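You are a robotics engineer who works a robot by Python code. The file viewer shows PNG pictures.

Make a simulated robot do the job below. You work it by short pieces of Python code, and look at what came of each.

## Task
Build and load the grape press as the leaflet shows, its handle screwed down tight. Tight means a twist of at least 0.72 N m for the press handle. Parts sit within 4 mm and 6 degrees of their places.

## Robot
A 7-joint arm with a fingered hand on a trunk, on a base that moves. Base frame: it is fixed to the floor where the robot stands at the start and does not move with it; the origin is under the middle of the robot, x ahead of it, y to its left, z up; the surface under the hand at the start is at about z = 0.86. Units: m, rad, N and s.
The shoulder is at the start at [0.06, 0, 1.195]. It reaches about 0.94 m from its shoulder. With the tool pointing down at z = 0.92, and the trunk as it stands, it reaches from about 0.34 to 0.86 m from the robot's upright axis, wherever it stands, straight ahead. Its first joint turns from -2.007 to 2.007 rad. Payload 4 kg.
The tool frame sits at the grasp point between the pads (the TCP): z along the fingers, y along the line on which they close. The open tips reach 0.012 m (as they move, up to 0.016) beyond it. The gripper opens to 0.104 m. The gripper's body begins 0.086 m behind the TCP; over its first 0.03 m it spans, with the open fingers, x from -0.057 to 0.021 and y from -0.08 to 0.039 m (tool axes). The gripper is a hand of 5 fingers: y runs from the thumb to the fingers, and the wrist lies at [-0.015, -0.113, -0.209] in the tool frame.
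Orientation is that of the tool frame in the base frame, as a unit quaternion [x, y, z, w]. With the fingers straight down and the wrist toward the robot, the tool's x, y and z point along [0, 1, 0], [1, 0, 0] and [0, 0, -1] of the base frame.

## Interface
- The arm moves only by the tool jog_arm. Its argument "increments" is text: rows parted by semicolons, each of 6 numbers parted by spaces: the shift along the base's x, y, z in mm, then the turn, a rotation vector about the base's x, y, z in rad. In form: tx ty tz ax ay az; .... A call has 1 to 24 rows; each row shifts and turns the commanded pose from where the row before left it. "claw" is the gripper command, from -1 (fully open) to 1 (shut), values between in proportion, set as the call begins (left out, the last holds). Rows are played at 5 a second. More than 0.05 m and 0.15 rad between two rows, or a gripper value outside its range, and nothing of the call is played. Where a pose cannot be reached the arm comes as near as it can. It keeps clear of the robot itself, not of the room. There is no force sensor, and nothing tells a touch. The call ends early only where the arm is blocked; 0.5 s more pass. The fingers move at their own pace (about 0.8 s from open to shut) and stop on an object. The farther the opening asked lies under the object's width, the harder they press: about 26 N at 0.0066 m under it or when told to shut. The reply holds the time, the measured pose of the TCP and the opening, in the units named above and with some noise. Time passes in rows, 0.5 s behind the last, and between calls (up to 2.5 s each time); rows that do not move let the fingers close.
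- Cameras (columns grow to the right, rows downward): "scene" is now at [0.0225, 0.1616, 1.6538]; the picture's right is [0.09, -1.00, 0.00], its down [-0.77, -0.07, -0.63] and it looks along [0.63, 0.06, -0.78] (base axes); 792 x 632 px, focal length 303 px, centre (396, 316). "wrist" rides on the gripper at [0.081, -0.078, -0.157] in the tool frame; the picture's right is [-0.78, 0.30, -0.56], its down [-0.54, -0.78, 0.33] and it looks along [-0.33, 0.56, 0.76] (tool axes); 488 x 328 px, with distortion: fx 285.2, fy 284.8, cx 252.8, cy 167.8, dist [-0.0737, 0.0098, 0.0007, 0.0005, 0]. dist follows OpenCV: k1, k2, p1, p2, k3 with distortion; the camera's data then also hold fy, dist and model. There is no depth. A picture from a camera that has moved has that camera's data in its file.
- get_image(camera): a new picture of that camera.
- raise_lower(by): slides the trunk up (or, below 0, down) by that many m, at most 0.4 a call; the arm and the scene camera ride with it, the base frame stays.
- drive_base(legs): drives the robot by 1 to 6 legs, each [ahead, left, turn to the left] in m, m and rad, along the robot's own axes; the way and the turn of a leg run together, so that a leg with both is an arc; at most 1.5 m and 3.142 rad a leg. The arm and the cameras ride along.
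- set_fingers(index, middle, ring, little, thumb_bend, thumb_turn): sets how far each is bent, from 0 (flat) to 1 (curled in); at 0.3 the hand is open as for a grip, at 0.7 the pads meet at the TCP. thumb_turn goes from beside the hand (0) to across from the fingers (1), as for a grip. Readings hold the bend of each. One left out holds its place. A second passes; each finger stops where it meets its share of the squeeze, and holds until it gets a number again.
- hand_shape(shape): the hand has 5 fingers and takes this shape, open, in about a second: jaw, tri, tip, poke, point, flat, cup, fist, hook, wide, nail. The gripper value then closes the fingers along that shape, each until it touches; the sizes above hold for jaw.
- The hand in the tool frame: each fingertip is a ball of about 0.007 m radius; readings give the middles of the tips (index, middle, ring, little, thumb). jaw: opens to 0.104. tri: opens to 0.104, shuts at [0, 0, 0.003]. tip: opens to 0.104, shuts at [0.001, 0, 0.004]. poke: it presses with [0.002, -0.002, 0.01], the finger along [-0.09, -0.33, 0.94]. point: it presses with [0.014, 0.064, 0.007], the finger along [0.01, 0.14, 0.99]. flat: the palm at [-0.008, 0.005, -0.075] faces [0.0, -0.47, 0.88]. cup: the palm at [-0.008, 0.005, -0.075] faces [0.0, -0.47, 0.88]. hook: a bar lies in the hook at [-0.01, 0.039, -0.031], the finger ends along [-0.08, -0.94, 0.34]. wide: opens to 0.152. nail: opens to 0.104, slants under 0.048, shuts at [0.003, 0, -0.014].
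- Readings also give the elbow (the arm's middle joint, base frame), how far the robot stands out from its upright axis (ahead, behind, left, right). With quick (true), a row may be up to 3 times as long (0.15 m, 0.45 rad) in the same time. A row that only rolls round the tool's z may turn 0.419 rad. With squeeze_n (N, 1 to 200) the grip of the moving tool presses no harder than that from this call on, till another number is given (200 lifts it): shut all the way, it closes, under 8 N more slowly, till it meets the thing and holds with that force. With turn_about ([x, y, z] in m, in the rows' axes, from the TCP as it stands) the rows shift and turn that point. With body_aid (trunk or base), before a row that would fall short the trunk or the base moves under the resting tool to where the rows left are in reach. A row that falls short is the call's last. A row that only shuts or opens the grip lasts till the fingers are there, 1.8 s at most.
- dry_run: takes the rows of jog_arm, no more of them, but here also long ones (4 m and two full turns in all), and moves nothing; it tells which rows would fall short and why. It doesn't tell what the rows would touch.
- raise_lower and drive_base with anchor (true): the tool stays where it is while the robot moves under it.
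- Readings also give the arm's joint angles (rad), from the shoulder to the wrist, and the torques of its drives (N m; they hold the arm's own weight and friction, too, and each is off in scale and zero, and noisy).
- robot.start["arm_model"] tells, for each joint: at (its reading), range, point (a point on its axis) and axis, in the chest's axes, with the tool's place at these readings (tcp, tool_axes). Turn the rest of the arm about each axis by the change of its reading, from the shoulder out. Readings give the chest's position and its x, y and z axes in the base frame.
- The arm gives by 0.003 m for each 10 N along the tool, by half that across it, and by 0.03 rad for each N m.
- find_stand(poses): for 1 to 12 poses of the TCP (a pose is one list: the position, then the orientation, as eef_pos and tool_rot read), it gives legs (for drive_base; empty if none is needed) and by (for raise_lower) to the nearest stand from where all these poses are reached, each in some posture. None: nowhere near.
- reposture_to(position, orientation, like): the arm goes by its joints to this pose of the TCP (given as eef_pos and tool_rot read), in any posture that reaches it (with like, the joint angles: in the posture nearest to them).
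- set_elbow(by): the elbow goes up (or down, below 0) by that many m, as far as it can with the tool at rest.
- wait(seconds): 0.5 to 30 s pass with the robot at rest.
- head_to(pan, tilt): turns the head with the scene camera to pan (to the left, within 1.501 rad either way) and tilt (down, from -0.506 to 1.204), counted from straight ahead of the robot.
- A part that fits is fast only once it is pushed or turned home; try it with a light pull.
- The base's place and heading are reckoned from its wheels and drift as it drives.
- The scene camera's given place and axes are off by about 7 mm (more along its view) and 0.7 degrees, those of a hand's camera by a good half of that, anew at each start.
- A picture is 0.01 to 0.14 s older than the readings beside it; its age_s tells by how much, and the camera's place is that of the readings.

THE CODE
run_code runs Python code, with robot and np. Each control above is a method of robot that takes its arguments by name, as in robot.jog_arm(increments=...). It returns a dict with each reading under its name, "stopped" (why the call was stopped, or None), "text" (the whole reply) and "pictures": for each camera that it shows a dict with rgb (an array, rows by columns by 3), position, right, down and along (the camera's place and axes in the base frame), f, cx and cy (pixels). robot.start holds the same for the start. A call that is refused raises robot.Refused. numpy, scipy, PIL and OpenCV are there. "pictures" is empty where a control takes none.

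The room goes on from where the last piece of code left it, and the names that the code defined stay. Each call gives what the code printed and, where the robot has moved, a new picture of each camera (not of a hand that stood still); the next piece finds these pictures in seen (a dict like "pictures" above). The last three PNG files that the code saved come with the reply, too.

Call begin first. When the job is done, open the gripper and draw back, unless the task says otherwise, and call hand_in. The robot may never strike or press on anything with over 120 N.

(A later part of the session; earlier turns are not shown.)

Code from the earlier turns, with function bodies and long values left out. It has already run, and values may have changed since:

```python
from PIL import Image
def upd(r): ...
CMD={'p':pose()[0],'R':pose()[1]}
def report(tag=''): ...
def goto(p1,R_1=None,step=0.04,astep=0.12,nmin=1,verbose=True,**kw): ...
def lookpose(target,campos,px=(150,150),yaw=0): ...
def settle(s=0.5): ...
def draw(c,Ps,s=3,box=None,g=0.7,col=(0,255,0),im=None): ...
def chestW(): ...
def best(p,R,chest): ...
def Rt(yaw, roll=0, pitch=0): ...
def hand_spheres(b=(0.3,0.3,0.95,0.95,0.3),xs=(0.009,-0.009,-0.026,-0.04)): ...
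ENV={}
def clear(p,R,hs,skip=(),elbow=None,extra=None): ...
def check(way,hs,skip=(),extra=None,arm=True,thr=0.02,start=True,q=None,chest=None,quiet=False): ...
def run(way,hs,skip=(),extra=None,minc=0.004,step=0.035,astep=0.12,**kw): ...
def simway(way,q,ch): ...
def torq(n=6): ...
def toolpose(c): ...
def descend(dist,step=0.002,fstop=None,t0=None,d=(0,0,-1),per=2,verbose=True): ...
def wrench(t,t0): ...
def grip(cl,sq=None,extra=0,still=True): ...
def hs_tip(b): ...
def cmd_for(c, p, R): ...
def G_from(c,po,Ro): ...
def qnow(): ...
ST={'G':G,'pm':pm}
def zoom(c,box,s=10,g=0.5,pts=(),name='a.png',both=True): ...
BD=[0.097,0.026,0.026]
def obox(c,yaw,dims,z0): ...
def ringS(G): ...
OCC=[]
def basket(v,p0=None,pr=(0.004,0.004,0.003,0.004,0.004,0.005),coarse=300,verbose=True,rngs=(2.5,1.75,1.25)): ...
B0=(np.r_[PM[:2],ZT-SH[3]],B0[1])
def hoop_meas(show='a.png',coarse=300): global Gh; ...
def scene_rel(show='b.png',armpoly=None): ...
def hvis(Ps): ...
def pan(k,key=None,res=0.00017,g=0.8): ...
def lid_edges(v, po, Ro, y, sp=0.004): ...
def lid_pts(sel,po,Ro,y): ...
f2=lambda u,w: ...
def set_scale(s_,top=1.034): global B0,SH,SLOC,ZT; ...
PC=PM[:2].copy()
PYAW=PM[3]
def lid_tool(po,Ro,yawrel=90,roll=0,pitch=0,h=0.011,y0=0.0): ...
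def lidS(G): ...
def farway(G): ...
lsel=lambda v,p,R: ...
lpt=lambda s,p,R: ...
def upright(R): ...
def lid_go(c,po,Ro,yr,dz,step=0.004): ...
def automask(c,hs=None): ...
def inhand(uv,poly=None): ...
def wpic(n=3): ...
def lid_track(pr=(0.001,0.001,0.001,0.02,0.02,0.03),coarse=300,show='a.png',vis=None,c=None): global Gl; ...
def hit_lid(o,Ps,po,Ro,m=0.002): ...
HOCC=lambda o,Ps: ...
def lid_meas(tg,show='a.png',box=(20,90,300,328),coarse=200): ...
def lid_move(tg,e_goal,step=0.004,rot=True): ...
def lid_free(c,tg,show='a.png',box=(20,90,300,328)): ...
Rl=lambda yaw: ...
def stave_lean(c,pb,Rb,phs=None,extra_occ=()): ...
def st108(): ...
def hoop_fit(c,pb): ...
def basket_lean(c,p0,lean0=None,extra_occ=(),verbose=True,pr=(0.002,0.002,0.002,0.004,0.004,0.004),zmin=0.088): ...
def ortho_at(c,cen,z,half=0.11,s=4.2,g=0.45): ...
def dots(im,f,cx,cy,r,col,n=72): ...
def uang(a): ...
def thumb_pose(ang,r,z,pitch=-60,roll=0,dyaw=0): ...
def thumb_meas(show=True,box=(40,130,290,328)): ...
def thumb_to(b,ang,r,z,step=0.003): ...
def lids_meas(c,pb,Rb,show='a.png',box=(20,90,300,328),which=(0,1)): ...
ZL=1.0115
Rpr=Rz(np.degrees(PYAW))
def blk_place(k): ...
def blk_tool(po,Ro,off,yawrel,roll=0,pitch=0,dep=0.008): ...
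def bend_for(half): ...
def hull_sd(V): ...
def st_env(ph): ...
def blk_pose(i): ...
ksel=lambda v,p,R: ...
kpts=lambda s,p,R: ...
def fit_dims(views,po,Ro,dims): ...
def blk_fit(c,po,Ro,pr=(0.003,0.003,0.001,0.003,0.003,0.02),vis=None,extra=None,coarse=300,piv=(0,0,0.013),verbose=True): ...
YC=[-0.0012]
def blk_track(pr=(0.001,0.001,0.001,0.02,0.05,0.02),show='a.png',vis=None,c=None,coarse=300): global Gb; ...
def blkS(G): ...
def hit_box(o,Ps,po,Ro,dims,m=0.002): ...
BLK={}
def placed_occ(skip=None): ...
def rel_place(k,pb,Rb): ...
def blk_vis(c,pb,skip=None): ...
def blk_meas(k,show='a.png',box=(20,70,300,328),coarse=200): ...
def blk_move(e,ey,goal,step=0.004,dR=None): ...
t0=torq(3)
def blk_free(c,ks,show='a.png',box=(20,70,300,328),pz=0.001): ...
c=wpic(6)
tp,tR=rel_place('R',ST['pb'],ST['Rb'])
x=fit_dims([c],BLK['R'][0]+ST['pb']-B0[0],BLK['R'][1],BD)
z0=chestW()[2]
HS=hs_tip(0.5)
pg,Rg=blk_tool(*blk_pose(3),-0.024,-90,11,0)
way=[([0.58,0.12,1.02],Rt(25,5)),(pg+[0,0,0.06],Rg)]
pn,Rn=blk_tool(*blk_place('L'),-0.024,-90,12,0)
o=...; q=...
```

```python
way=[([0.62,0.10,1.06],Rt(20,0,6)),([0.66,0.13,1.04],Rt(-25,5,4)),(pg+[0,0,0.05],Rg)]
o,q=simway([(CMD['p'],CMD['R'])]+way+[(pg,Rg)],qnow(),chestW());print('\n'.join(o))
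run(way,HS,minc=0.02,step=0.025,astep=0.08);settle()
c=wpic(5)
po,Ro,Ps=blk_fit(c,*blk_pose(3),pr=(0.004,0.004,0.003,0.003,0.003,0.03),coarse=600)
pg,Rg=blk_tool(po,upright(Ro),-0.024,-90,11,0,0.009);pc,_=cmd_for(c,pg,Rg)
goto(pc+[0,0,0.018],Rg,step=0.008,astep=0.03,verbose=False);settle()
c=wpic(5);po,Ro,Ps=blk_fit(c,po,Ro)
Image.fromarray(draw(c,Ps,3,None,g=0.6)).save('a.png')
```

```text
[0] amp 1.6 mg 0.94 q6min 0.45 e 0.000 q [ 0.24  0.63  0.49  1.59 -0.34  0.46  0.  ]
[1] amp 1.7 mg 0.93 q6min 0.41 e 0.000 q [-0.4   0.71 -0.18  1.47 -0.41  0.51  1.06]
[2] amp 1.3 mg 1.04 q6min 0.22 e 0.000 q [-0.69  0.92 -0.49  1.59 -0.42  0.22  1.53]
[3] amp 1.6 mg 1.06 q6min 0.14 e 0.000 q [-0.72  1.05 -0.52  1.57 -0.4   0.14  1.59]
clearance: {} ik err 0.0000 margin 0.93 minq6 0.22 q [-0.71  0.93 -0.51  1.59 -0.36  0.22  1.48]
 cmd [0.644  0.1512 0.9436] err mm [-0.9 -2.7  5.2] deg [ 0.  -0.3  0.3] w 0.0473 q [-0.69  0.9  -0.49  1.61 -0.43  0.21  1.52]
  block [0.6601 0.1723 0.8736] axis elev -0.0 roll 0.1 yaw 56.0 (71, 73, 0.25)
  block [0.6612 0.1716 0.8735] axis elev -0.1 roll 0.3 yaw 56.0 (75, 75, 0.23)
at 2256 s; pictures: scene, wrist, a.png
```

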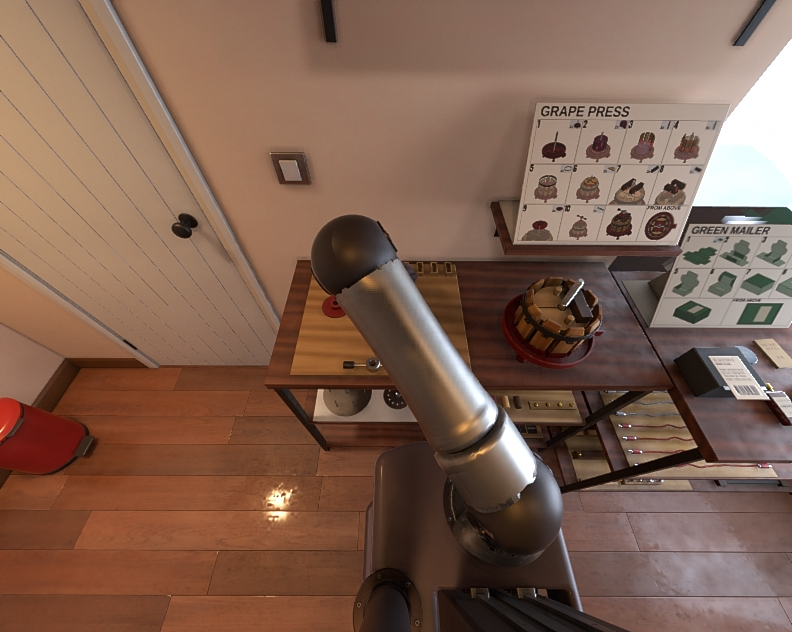

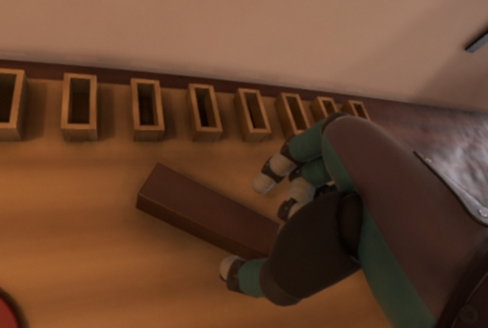

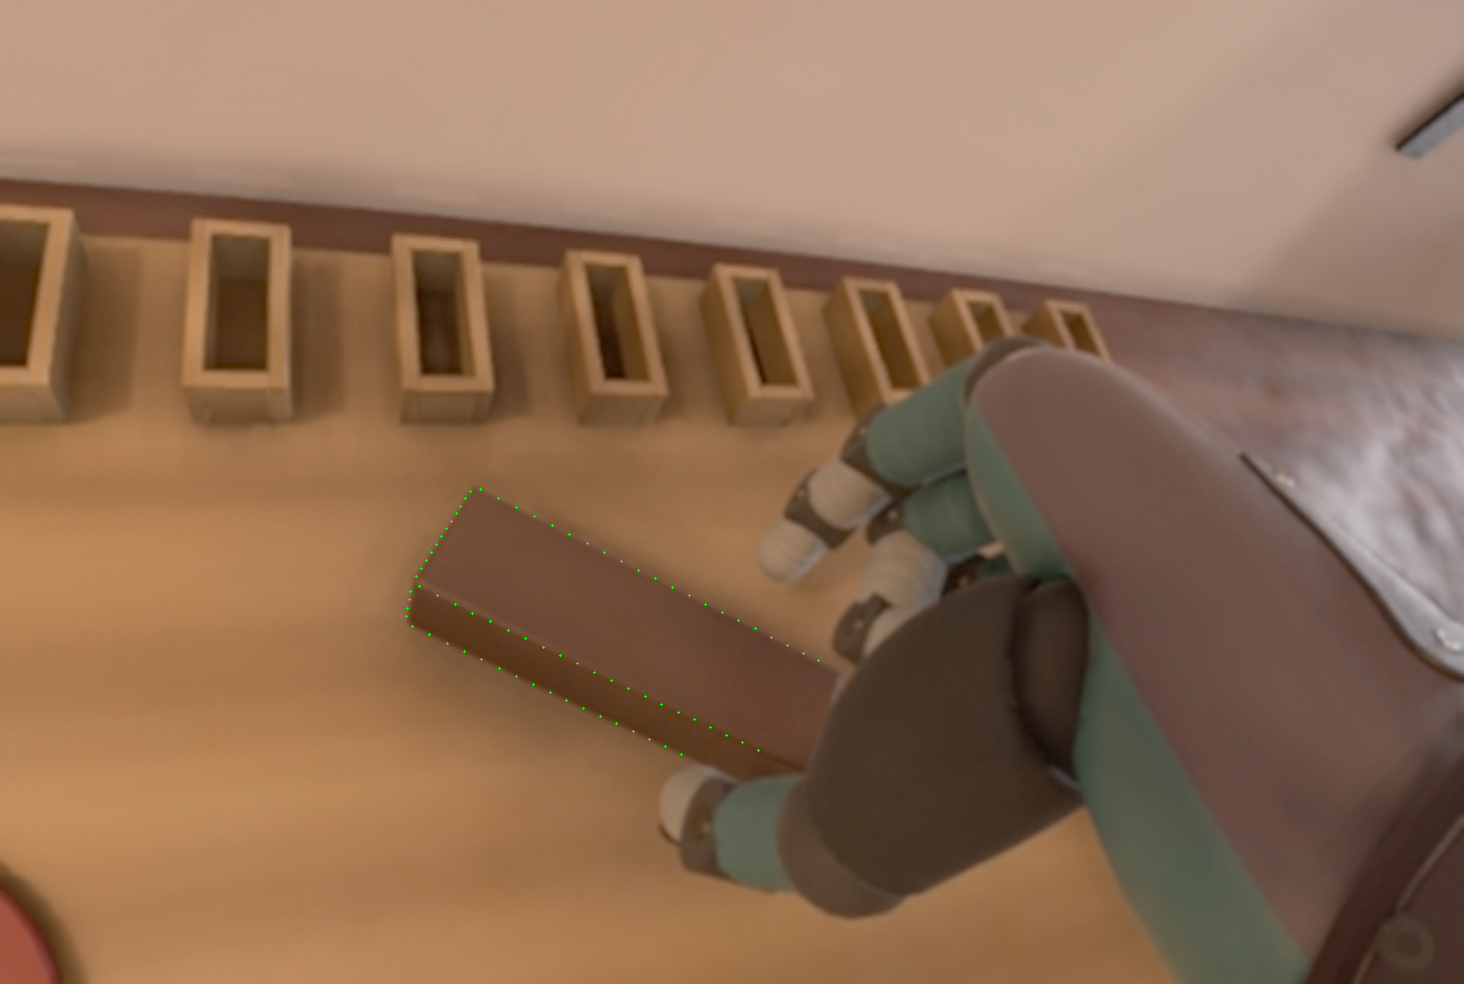

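```python
pg,Rg=blk_tool(po,upright(Ro),-0.0245,-90,11,0,0.009);pc,_=cmd_for(c,pg,Rg);print(pc-CMD['p'])
goto(pc,Rg,step=0.003,astep=0.03,verbose=False);settle()
c=wpic(4);po,Ro,Ps=blk_fit(c,po,Ro);Gb=G_from(c,po,Ro)
pt,Rt_=toolpose(c);print('tcp in block',Ro.inv().apply(pt+Rt_.apply([0,0,0.0035])-po)*1000)
grip(0.42,10,still=False);settle();grip(1,10)
f_=np.mean([np.array(settle()['fingertips'])[[0,4]] for i in range(3)],0);print(f_*1000);YC[0]=f_[:,1].mean()
blk_track(show=None)
goto(CMD['p']+[0,0,0.015],step=0.002,verbose=False);settle()
blk_track(show=None)
goto(CMD['p']+[0,0,0.05],step=0.008,verbose=False);settle();blk_track()
```

```text
[-0.0008 -0.0012 -0.0165]
  block [0.6615 0.1715 0.8737] axis elev -0.2 roll 0.5 yaw 56.1 (82, 82, 0.21)
tcp in block [-24.9535   0.1825  16.1788]
grip w 0.0303 [0.58, 0.93, 0.95, 0.96, 0.58, 1.0] [[0.7, 22.3, 4.1], [-9.5, -3.9, -46.5], [-24.2, -7.3, -55.8], [-36.2, -8.5, -60.2], [0.1, -22.8, 2.9]]
grip w 0.0235 [0.61, 1.0, 1.0, 1.0, 0.61, 1.0] [[-0.4, 17.8, 4.4], [-8.2, -2.3, -58.7], [-25.4, -4.5, -66.2], [-37.0, -6.0, -71.3], [-0.8, -19.5, 3.2]]
[[ -0.4  17.8   4.4]
 [ -0.8 -19.5   3.2]]
  block [0.6607 0.1722 0.8724] axis elev -1.0 roll 1.0 yaw 55.3 (69, 69, 0.2)
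   t 2264.7 pinch point in block [-25.3  -1.   17. ]
  block [0.6597 0.1721 0.8857] axis elev -3.3 roll 0.8 yaw 55.6 (69, 69, 0.25)
   t 2267.3 pinch point in block [-25.1  -1.   17.2]
  block [0.6577 0.1736 0.9342] axis elev -4.3 roll 0.8 yaw 55.2 (67, 69, 0.24)
   t 2269.6 pinch point in block [-25.2  -1.   17.1]
at 2270 s; pictures: scene, wrist, a.png
```

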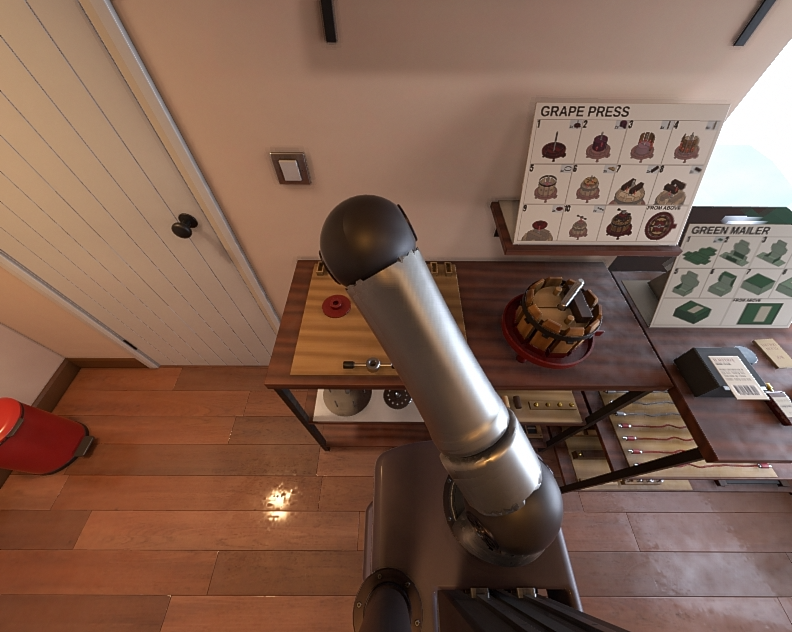

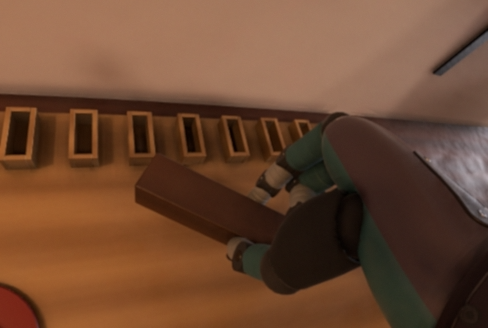

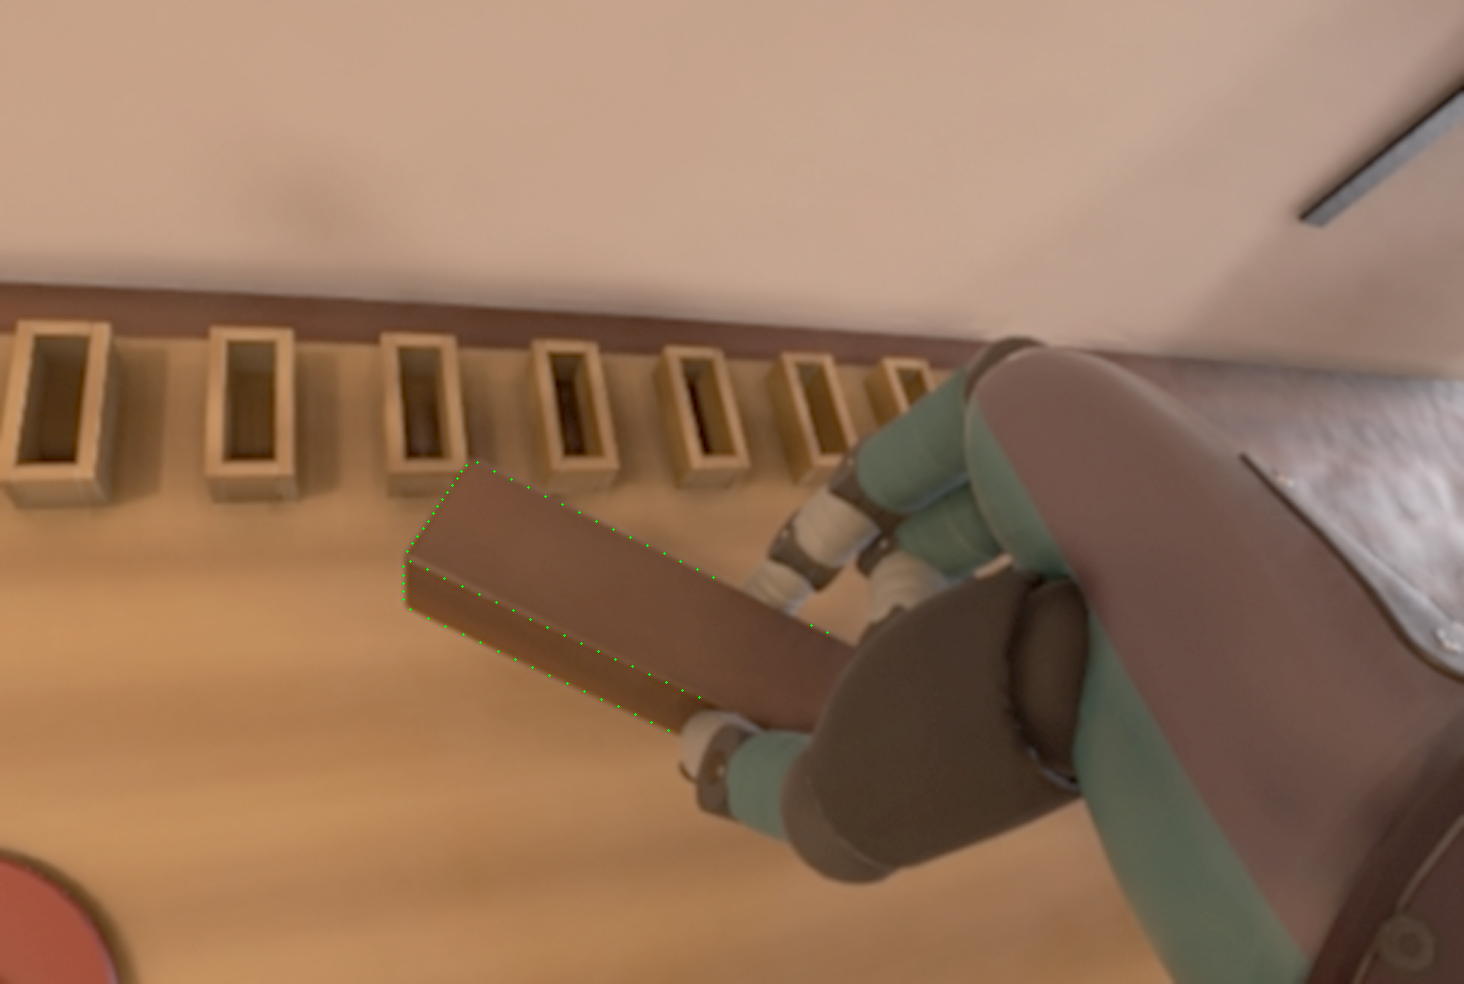

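```python
ENV.pop('b3',None);HS=hs_tip(0.61);EX=blkS(Gb)
tg=blk_place('L');Rn=Rpr*Rt(-90,13,0);kp=Gb[1].inv().apply(np.array([0,0,0.0035])-Gb[0]);pn=tg[0]+tg[1].apply(kp)-Rn.apply([0,0,0.0035])
print({n:(round(float(v[0])*1000),str(v[1])) for n,v in clear(pn,Rn,HS).items() if v[0]<0.03})
way=[([0.6,0.11,1.03],Rt(-45,11)),([0.52,0.0,1.1],Rt(-65,11)),([0.465,-0.17,1.10],Rn),(pn+[-0.003,0.012,0.055],Rn)]
o,q=simway([(CMD['p'],CMD['R'])]+way+[(pn,Rn)],qnow(),chestW());print('\n'.join(o))
run(way,HS,extra=EX,minc=0.008,step=0.02,astep=0.06);settle()
ST['pb']=B0[0]+[-0.001,0.002,0]
e,ey=blk_meas('L',coarse=400)
```

```text
{'rod': (10, 'index'), 'mash': (23, 'index'), 'hoop': (29, 'thumb'), 'st72': (22, 'thumb'), 'st108': (8, 'thumb'), 'st144': (19, 'ring'), 'st180': (22, 'ring'), 'st216': (27, 'ring'), 'lidF': (20, 'thumb'), 'lidN': (9, 'index'), 'knobN': (7, 'index'), 'bR': (14, 'index')}
[0] amp 0.9 mg 0.90 q6min 0.26 e 0.000 q [-0.8   0.68 -0.61  1.75 -0.39  0.4   1.56]
[1] amp 0.7 mg 0.68 q6min 0.41 e 0.000 q [-0.95  0.4  -0.89  1.97 -0.47  0.61  1.71]
[2] amp 0.6 mg 0.61 q6min 0.58 e 0.000 q [-0.72  0.4  -1.05  2.04 -0.44  0.58  1.76]
[3] amp 2.0 mg 0.62 q6min 0.46 e 0.000 q [-0.46  0.45 -0.95  2.01 -0.38  0.46  1.6 ]
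[4] amp 1.0 mg 0.63 q6min 0.29 e 0.000 q [-0.34  0.6  -0.87  2.02 -0.33  0.29  1.62]
clearance: {'rod': (14, 'index', 3)} ik err 0.0000 margin 0.61 minq6 0.24 q [-0.54  0.51 -1.07  2.01 -0.19  0.44  1.44]
 cmd [ 0.4639 -0.232   1.087 ] err mm [ 1.3 -0.7  5.1] deg [-0.2 -0.1  0.3] w 0.0235 q [-0.46  0.43 -0.95  2.   -0.41  0.47  1.62]
  block [ 0.4884 -0.2316  1.0729] axis elev -1.4 roll 2.7 yaw -0.6 (65, 69, 0.2)
   t 2276.3 pinch point in block [-24.8  -0.9  16. ]
  basket shift mm [-1.3  1.4 -0.9] rot [-0.24  0.34 -0.06] (416, 447, 0.53)
  pinch - place mm [-2.8  9.5 62.8] yaw 0.1 lowest corner 60.5
at 2276 s; pictures: scene, wrist, a.png
```

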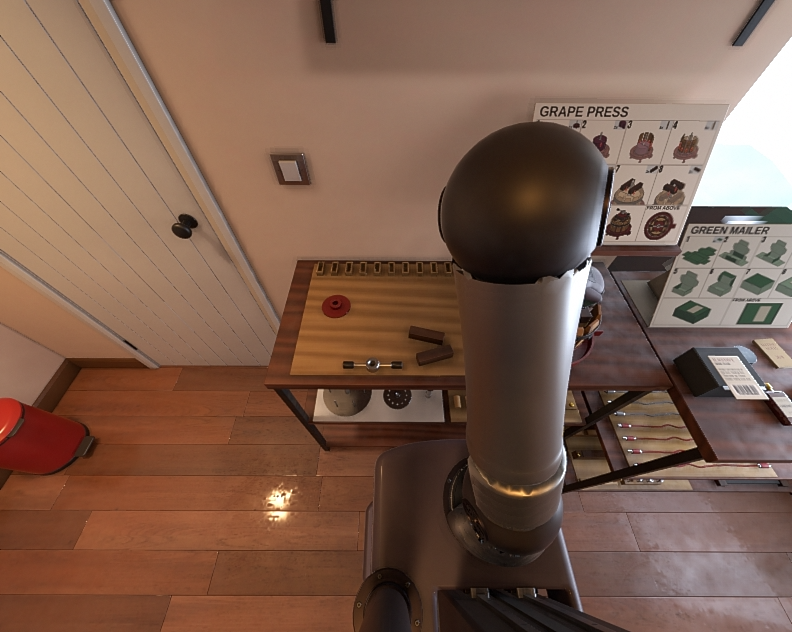

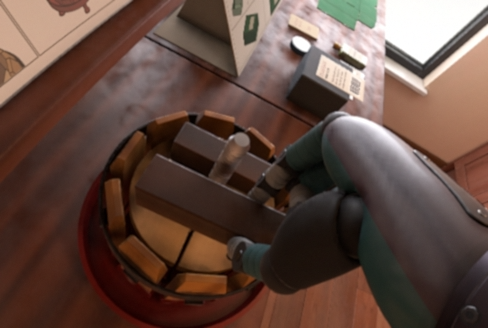

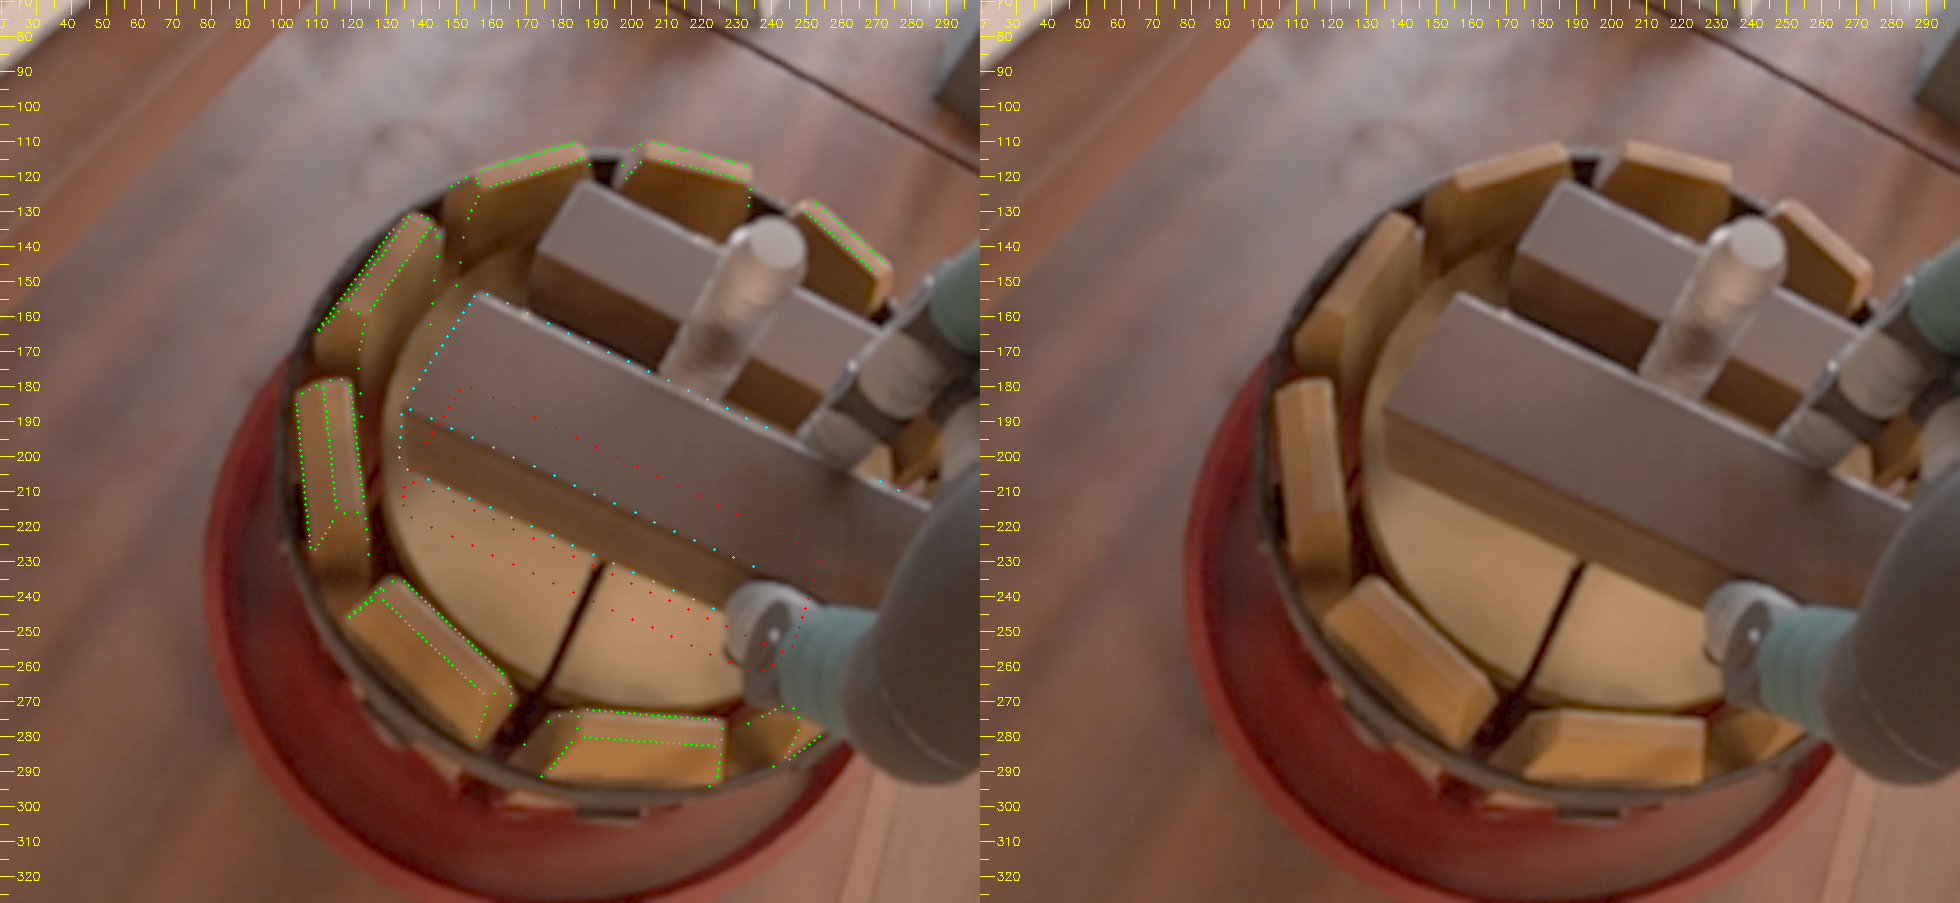

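```python
blk_move(e,ey,[-0.001,0.002,0.032],step=0.005)
e,ey=blk_meas('L',show=None)
blk_move(e,ey,[-0.0005,0.001,0.012],step=0.003)
e,ey=blk_meas('L',show=None)
blk_move(e,ey,[-0.0005,0.0008,0.010],step=0.002)
t0=torq(3)
o=descend(0.014,0.001,2.5,t0,per=1);settle()
e,ey=blk_meas('L')
```

```text
block [ 0.4914 -0.2402  1.0409] axis elev -1.4 roll 2.9 yaw -1.0 (63, 68, 0.24)
   t 2278.7 pinch point in block [-24.8  -0.9  16. ]
  basket shift mm [-0.4  1.6 -1. ] rot [-0.29  0.18 -0.07] (434, 503, 0.55)
  pinch - place mm [-0.7  0.8 30.9] yaw -0.3 lowest corner 28.5
  block [ 0.4908 -0.2408  1.0211] axis elev -2.1 roll 2.8 yaw -1.1 (65, 68, 0.21)
   t 2281.1 pinch point in block [-24.9  -0.9  15.8]
  basket shift mm [-1.7  1.2 -0. ] rot [ 0.13  0.68 -0.28] (462, 538, 0.51)
  pinch - place mm [-0.   0.6 10.5] yaw -0.1 lowest corner 7.2
descent (mm,F,dz): [(1.0, 0.8, np.float64(5.7)), (2.0, 0.5, np.float64(3.7)), (3.0, 0.8, np.float64(4.4)), (4.0, 0.5, np.float64(2.5)), (5.0, 0.1, np.float64(2.6)), (6.0, 1.0, np.float64(3.9)), (7.0, 2.9, np.float64(4.1))]
  block [ 0.4918 -0.2375  1.0153] axis elev -0.9 roll 1.6 yaw -0.3 (66, 69, 0.23)
   t 2287.9 pinch point in block [-24.9  -0.9  15.2]
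  basket shift mm [-0.6  2.9 -0.1] rot [ 0.14  0.49 -0.48] (455, 511, 0.51)
  pinch - place mm [-0.5  2.1  4.3] yaw 0.8 lowest corner 2.8
at 2288 s; pictures: scene, wrist, a.png
```

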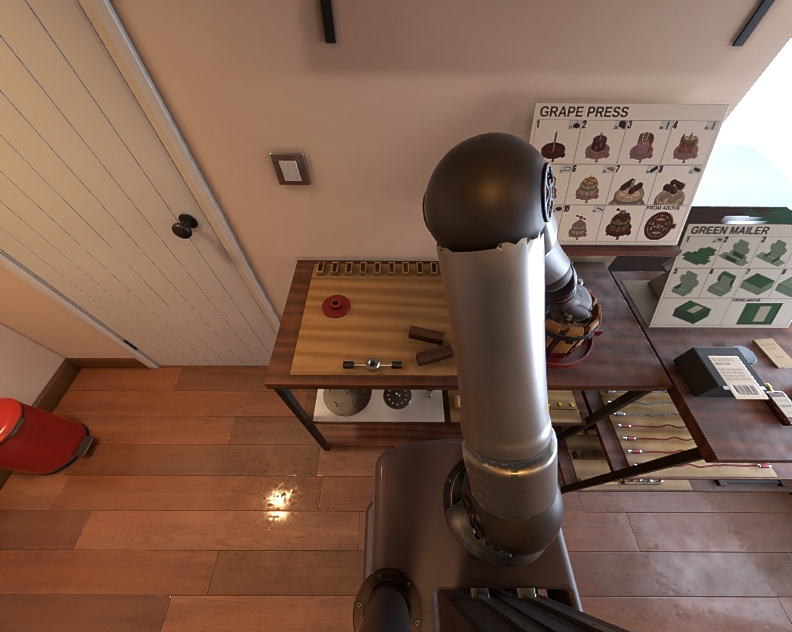

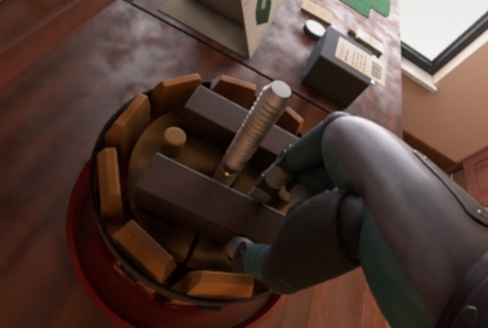

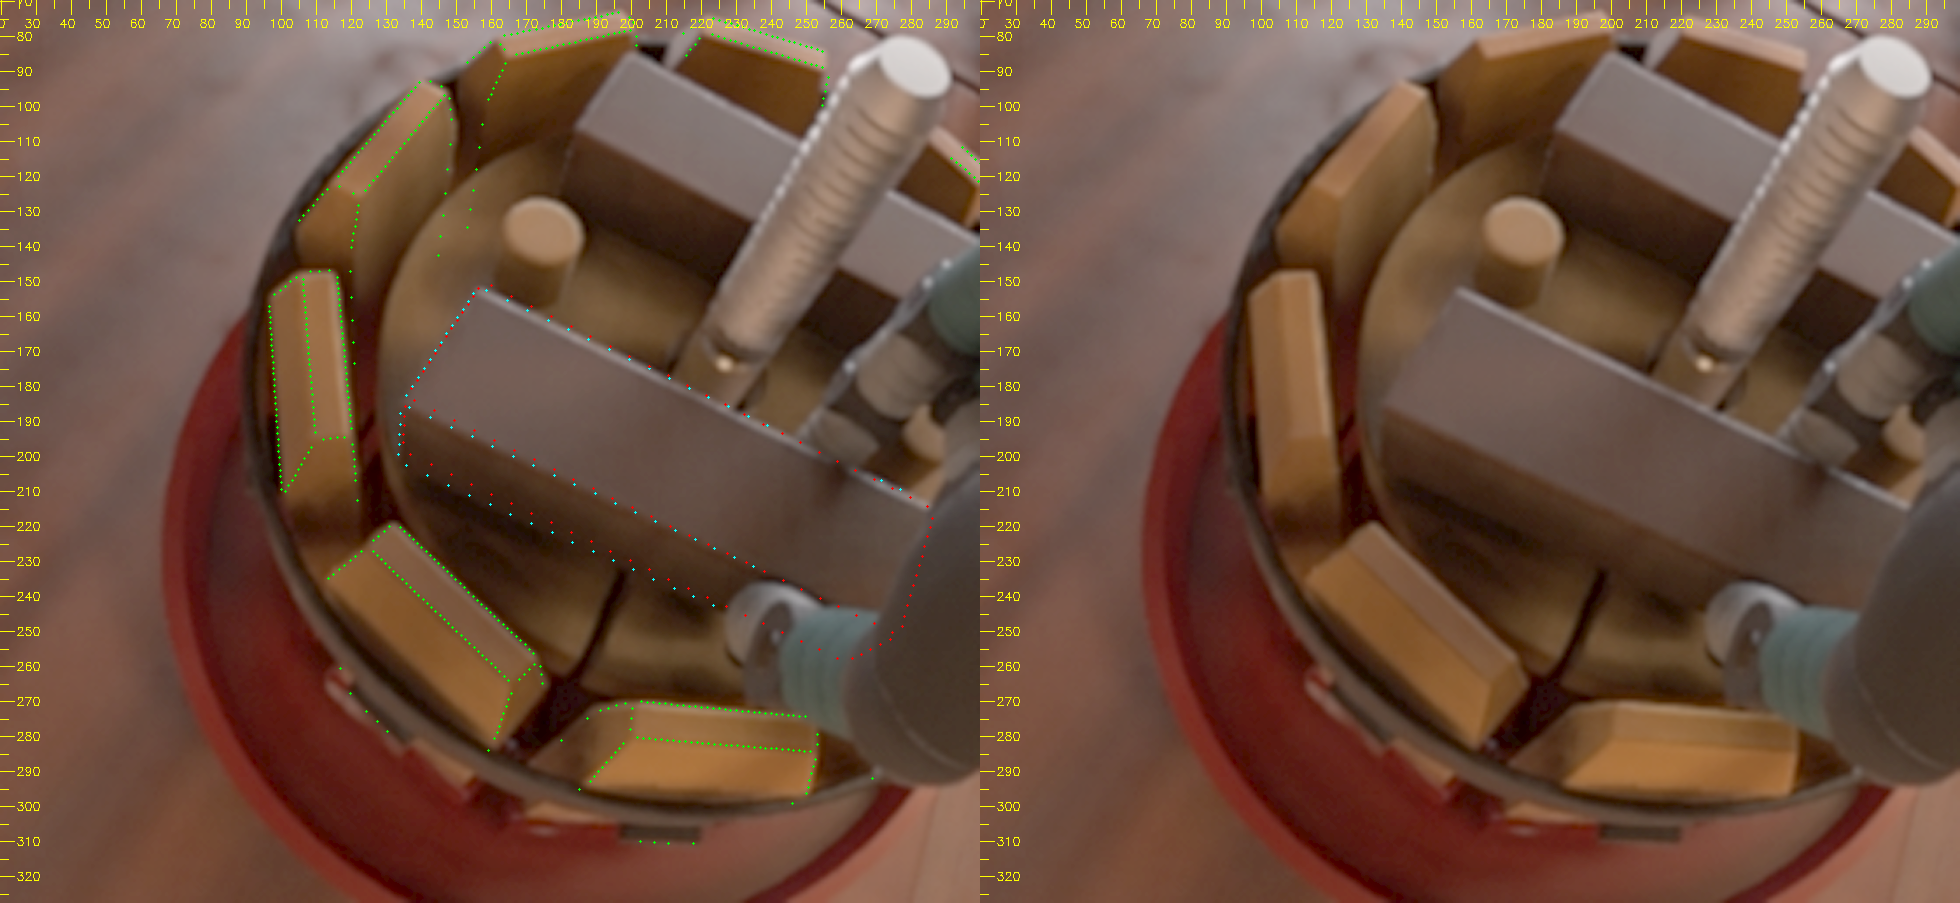

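```python
goto(CMD['p']+[0,0,0.0012],verbose=False);goto(CMD['p']+[0,-0.0009,0],verbose=False);goto(CMD['p']+[0,0,-0.001],verbose=False);settle();print(wrench(torq(2),t0))
grip(0.42)
goto(CMD['p']+[-0.001,0,0.025],step=0.003,verbose=False)
goto(CMD['p']+[-0.004,0.004,0.045],step=0.006,verbose=False);settle()
BLK['L']=blk_place('L');ENV['bL']=obox(BLK['L'][0][:2],PYAW,BD,ZL+0.003);ENV['bR']=obox(BLK['R'][0][:2],PYAW,BD,ZL+0.003)
HS=hs_tip(0.58)
pT2,RT2=lookpose([PC[0],PC[1],1.03],np.array([0.492,-0.255,1.325]),(128,172),-90)
run([(CMD['p']+[-0.02,0.0,0.04],CMD['R']),(pT2,RT2)],HS,minc=0.008,step=0.015,astep=0.05);settle()
ZL=1.014
c=wpic(6);VL1=c;blk_free(c,['L','R'],box=(10,55,270,290));print(c['position']-ST['pb'])
pb,Rb,ln,Ps=basket_lean(c,ST['pb'])
```

```text
[ 0.6954 -0.7641  0.0847]
grip w 0.0297 [0.57, 0.93, 0.95, 0.96, 0.58, 1.0] [[0.6, 23.3, 5.4], [-8.9, -3.6, -47.1], [-24.8, -7.1, -54.8], [-36.2, -8.3, -62.4], [0.3, -23.0, 2.7]]
clearance: {'rod': (17, 'index', 0)} ik err 0.0000 margin 0.56 minq6 0.49 q [-0.05  0.35 -0.82  1.73  0.    0.95  0.85]
 cmd [ 0.4113 -0.28    1.1501] err mm [ 0.5 -1.3  4. ] deg [-0.4 -0.3  0.1] w 0.0297 q [-0.03  0.33 -0.79  1.72 -0.02  0.95  0.87]
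  basket shift mm [-0.3  2.3 -0.7] rot [ 0.16  0.44 -0.02] (642, 789, 0.48)
  block L - place mm [-0.8 -1.2  1.8] deg [ 0.  -0.  -1.5] 55
  block R - place mm [1.1 1.7 2.2] deg [ 0.3 -0.   0.1] 64
[-0.0011  0.0231  0.4151]
  basket [-0.3  2.2 -0.6] [ 0.18  0.48 -0.01] lean {0: -0.8, 36: 0.1, 72: 0.2, 108: 0.1, 144: -0.3, 180: 0.0, 216: 0.4, 252: 0.1, 288: -0.1, 324: -0.2} 655 776 0.44
at 2302 s; pictures: scene, wrist, a.png
```

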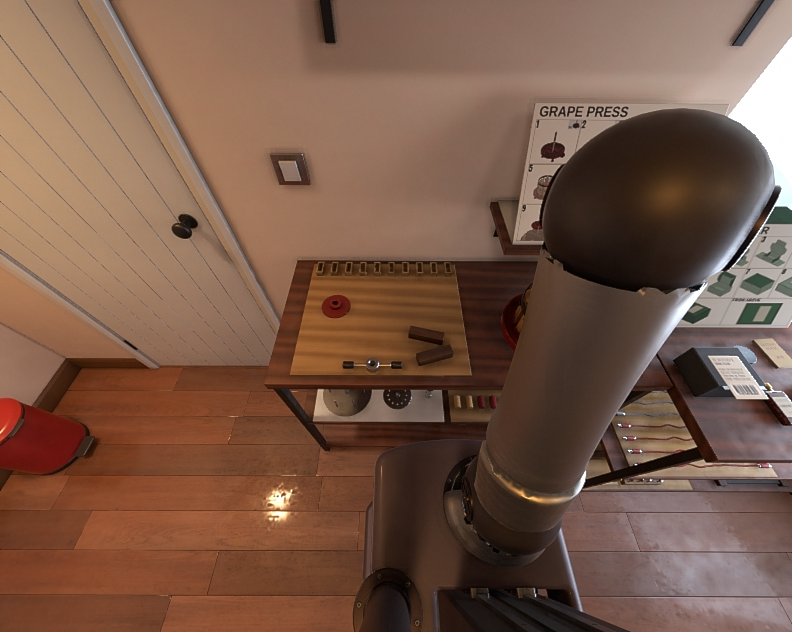

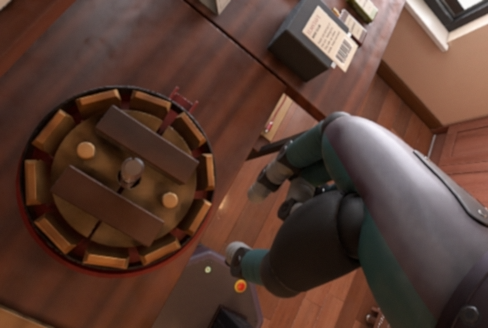

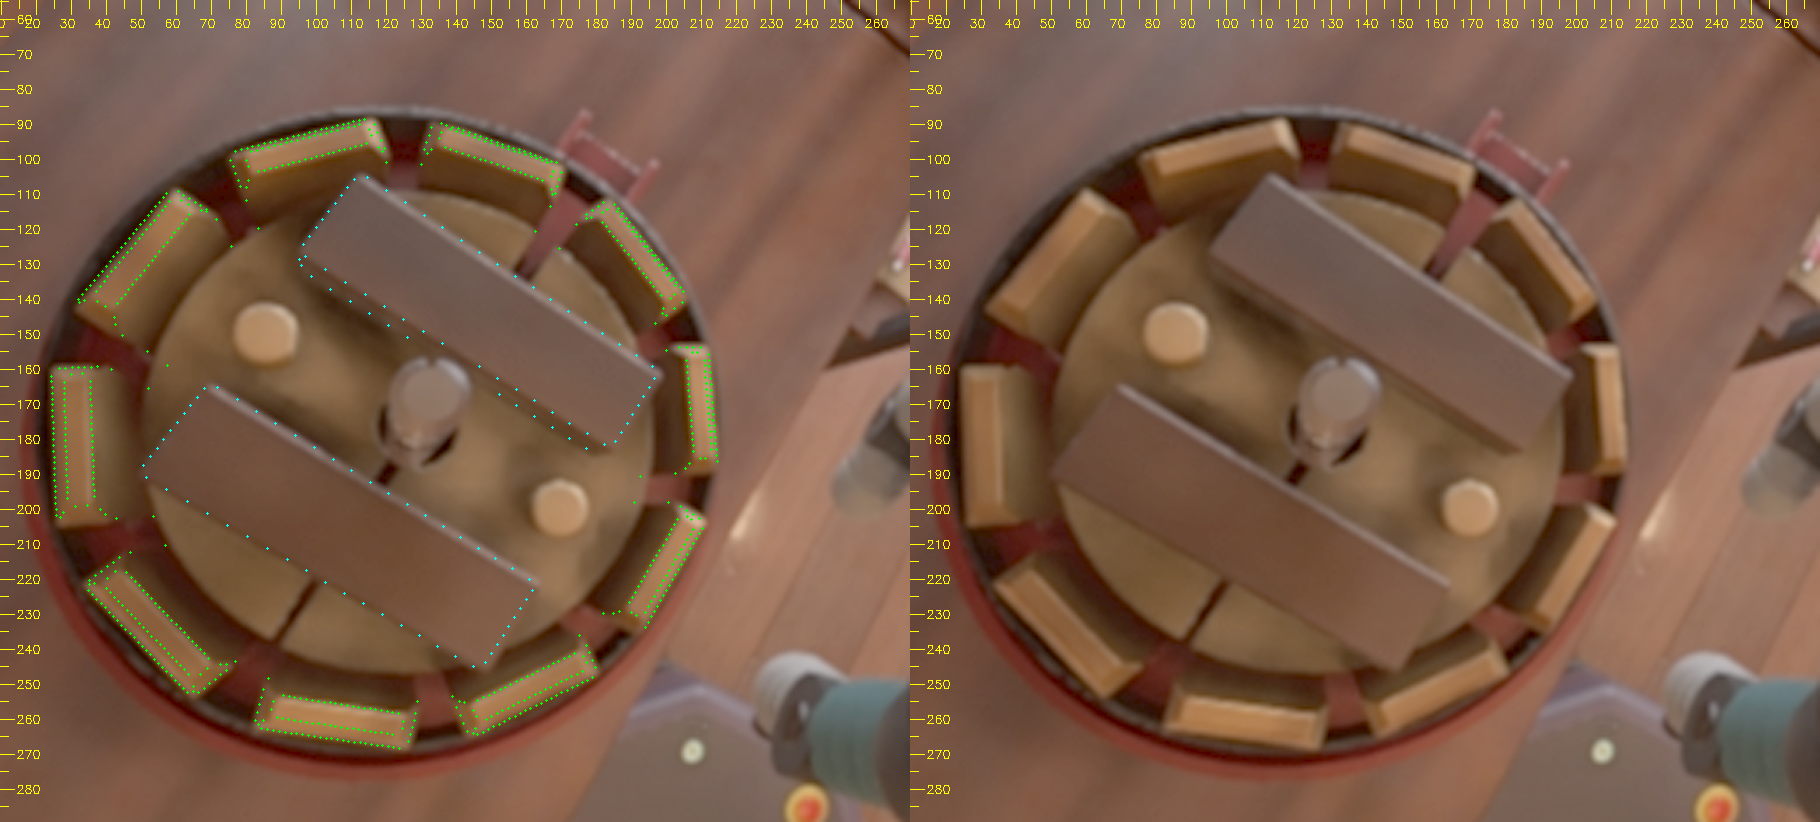

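```python
def hs_jaw(b): return hand_spheres((b,b,b,b,b),xs=(0.006,-0.011,-0.028,-0.043))
def blk_toolL(po,Ro,yawrel,roll=3,dep=0.009,x0=-0.0015):
    R=Ro*Rt(yawrel,roll,0);return po+Ro.apply([0,0,BD[2]-dep])-R.apply([x0,0,0.0035]),R
BD[2]=0.026
ENV['bL']=obox(BLK['L'][0][:2],PYAW,BD,ZL);ENV['bR']=obox(BLK['R'][0][:2],PYAW,BD,ZL)
for k in 'FN':
    p,R=blk_toolL(*blk_place(k),180)
    print(k,np.round(p,4),{n:(round(float(v[0])*1000),str(v[1])) for n,v in clear(p,R,hs_jaw(0.28)).items() if v[0]<0.04},best(p,R,chestW()))
for i in (2,1):
    p,R=blk_toolL(*blk_pose(i),180)
    print(i,np.round(p,4),{n:(round(float(v[0])*1000),str(v[1])) for n,v in clear(p,R,hs_jaw(0.28)).items() if v[0]<0.04},best(p,R,chestW()))
pg,Rg=blk_toolL(*blk_pose(2),180)
way=[([0.44,-0.12,1.14],Rt(-85,0,0)),([0.44,0.02,1.05],Rg),(pg+[0,0,0.06],Rg)]
o,q=simway([(CMD['p'],CMD['R'])]+way+[(pg,Rg)],qnow(),chestW());print('\n'.join(o))
```

```text
F [ 0.5225 -0.2788  1.0606] {'rod': (25, 'palm'), 'st36': (25, 'thumb'), 'st72': (20, 'thumb'), 'st108': (30, 'thumb'), 'st216': (33, 'little'), 'st252': (24, 'middle'), 'st288': (19, 'index'), 'st324': (24, 'index'), 'bR': (18, 'middle'), 'bL': (19, 'thumb')} ('ok margin 1.00', array([-0.45,  1.1 , -1.37,  1.65,  0.76,  0.78,  0.68]))
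N [ 0.4651 -0.2782  1.0606] {'rod': (29, 'thumb'), 'st72': (28, 'thumb'), 'st108': (21, 'thumb'), 'st144': (25, 'thumb'), 'st216': (20, 'ring'), 'st252': (18, 'middle'), 'st288': (25, 'index'), 'bR': (18, 'middle'), 'bL': (19, 'thumb')} ('ok margin 0.81', array([-0.52,  1.04, -1.41,  1.85,  0.8 ,  0.69,  0.55]))
2 [0.428  0.0404 0.8936] {'table': (13, 'middle'), 'b1': (31, 'index'), 'b2': (6, 'thumb'), 'handle': (16, 'thumb')} ('ok margin 0.56', array([-1.17,  1.05, -0.86,  2.09,  0.24,  0.38,  1.65]))
1 [0.4881 0.0612 0.8936] {'table': (13, 'middle'), 'b1': (6, 'thumb'), 'b2': (-12, 'ring')} ('ok margin 0.92', array([-1.04,  1.22, -0.94,  1.66,  0.41,  0.98,  1.93]))
[0] amp 1.5 mg 0.52 q6min 0.89 e 0.000 q [-0.71  0.22 -0.83  1.96 -0.58  0.98  1.7 ]
[1] amp 0.6 mg 0.54 q6min 0.80 e 0.000 q [-0.94  0.39 -0.67  2.09 -0.59  0.8   2.04]
[2] amp 1.0 mg 0.53 q6min 0.56 e 0.000 q [-0.95  0.68 -0.61  2.12 -0.54  0.56  2.22]
[3] amp 1.3 mg 0.53 q6min 0.42 e 0.000 q [-0.93  0.88 -0.58  2.09 -0.52  0.42  2.31]
at 2302 s; pictures: none, as the robot has not moved
```

```python
HS=hs_jaw(0.25)
run(way[:2],HS,minc=0.015,step=0.025,astep=0.08)
r=upd(robot.hand_shape(shape='wide'));grip(-0.52,200)
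run(way[2:],HS,minc=0.015,step=0.015,astep=0.08);settle()
c=wpic(5)
po,Ro,Ps=blk_fit(c,*blk_pose(2),pr=(0.004,0.004,0.003,0.003,0.003,0.03),coarse=600)
pg,Rg=blk_toolL(po,upright(Ro),180);pc,_=cmd_for(c,pg,Rg)
goto(pc+[0,0,0.022],Rg,step=0.008,astep=0.03,verbose=False);settle()
c=wpic(5);po,Ro,Ps=blk_fit(c,po,Ro)
Image.fromarray(draw(c,Ps,3,None,g=0.6)).save('a.png')
```

```text
clearance: {} ik err 0.0000 margin 0.54 minq6 0.75 q [-1.1   0.45 -0.87  2.09 -0.45  0.75  1.93]
 cmd [0.44 0.02 1.05] err mm [-1.2  1.8  4.2] deg [-0.2 -0.1  0.1] w 0.0297 q [-0.92  0.36 -0.64  2.1  -0.63  0.82  2.06]
grip w 0.1135 [0.28, 0.27, 0.26, 0.23, 0.16, 0.97] [[6.0, 64.2, -0.4], [-11.0, 64.4, 0.9], [-27.9, 64.8, -2.2], [-42.7, 63.1, -22.6], [-0.1, -65.4, -0.7]]
clearance: {} ik err 0.0000 margin 0.53 minq6 0.53 q [-1.02  0.71 -0.7   2.12 -0.43  0.53  2.12]
 cmd [0.428  0.0404 0.9536] err mm [-0.6  0.5  3.3] deg [-0.2 -0.1  0. ] w 0.1135 q [-0.93  0.65 -0.59  2.13 -0.59  0.58  2.26]
  block [0.4236 0.0394 0.8735] axis elev 0.1 roll -0.2 yaw 106.3 (90, 95, 0.36)
  block [0.4252 0.0397 0.873 ] axis elev 0.0 roll -0.5 yaw 106.3 (102, 113, 0.3)
at 2313 s; pictures: scene, wrist, a.png
```

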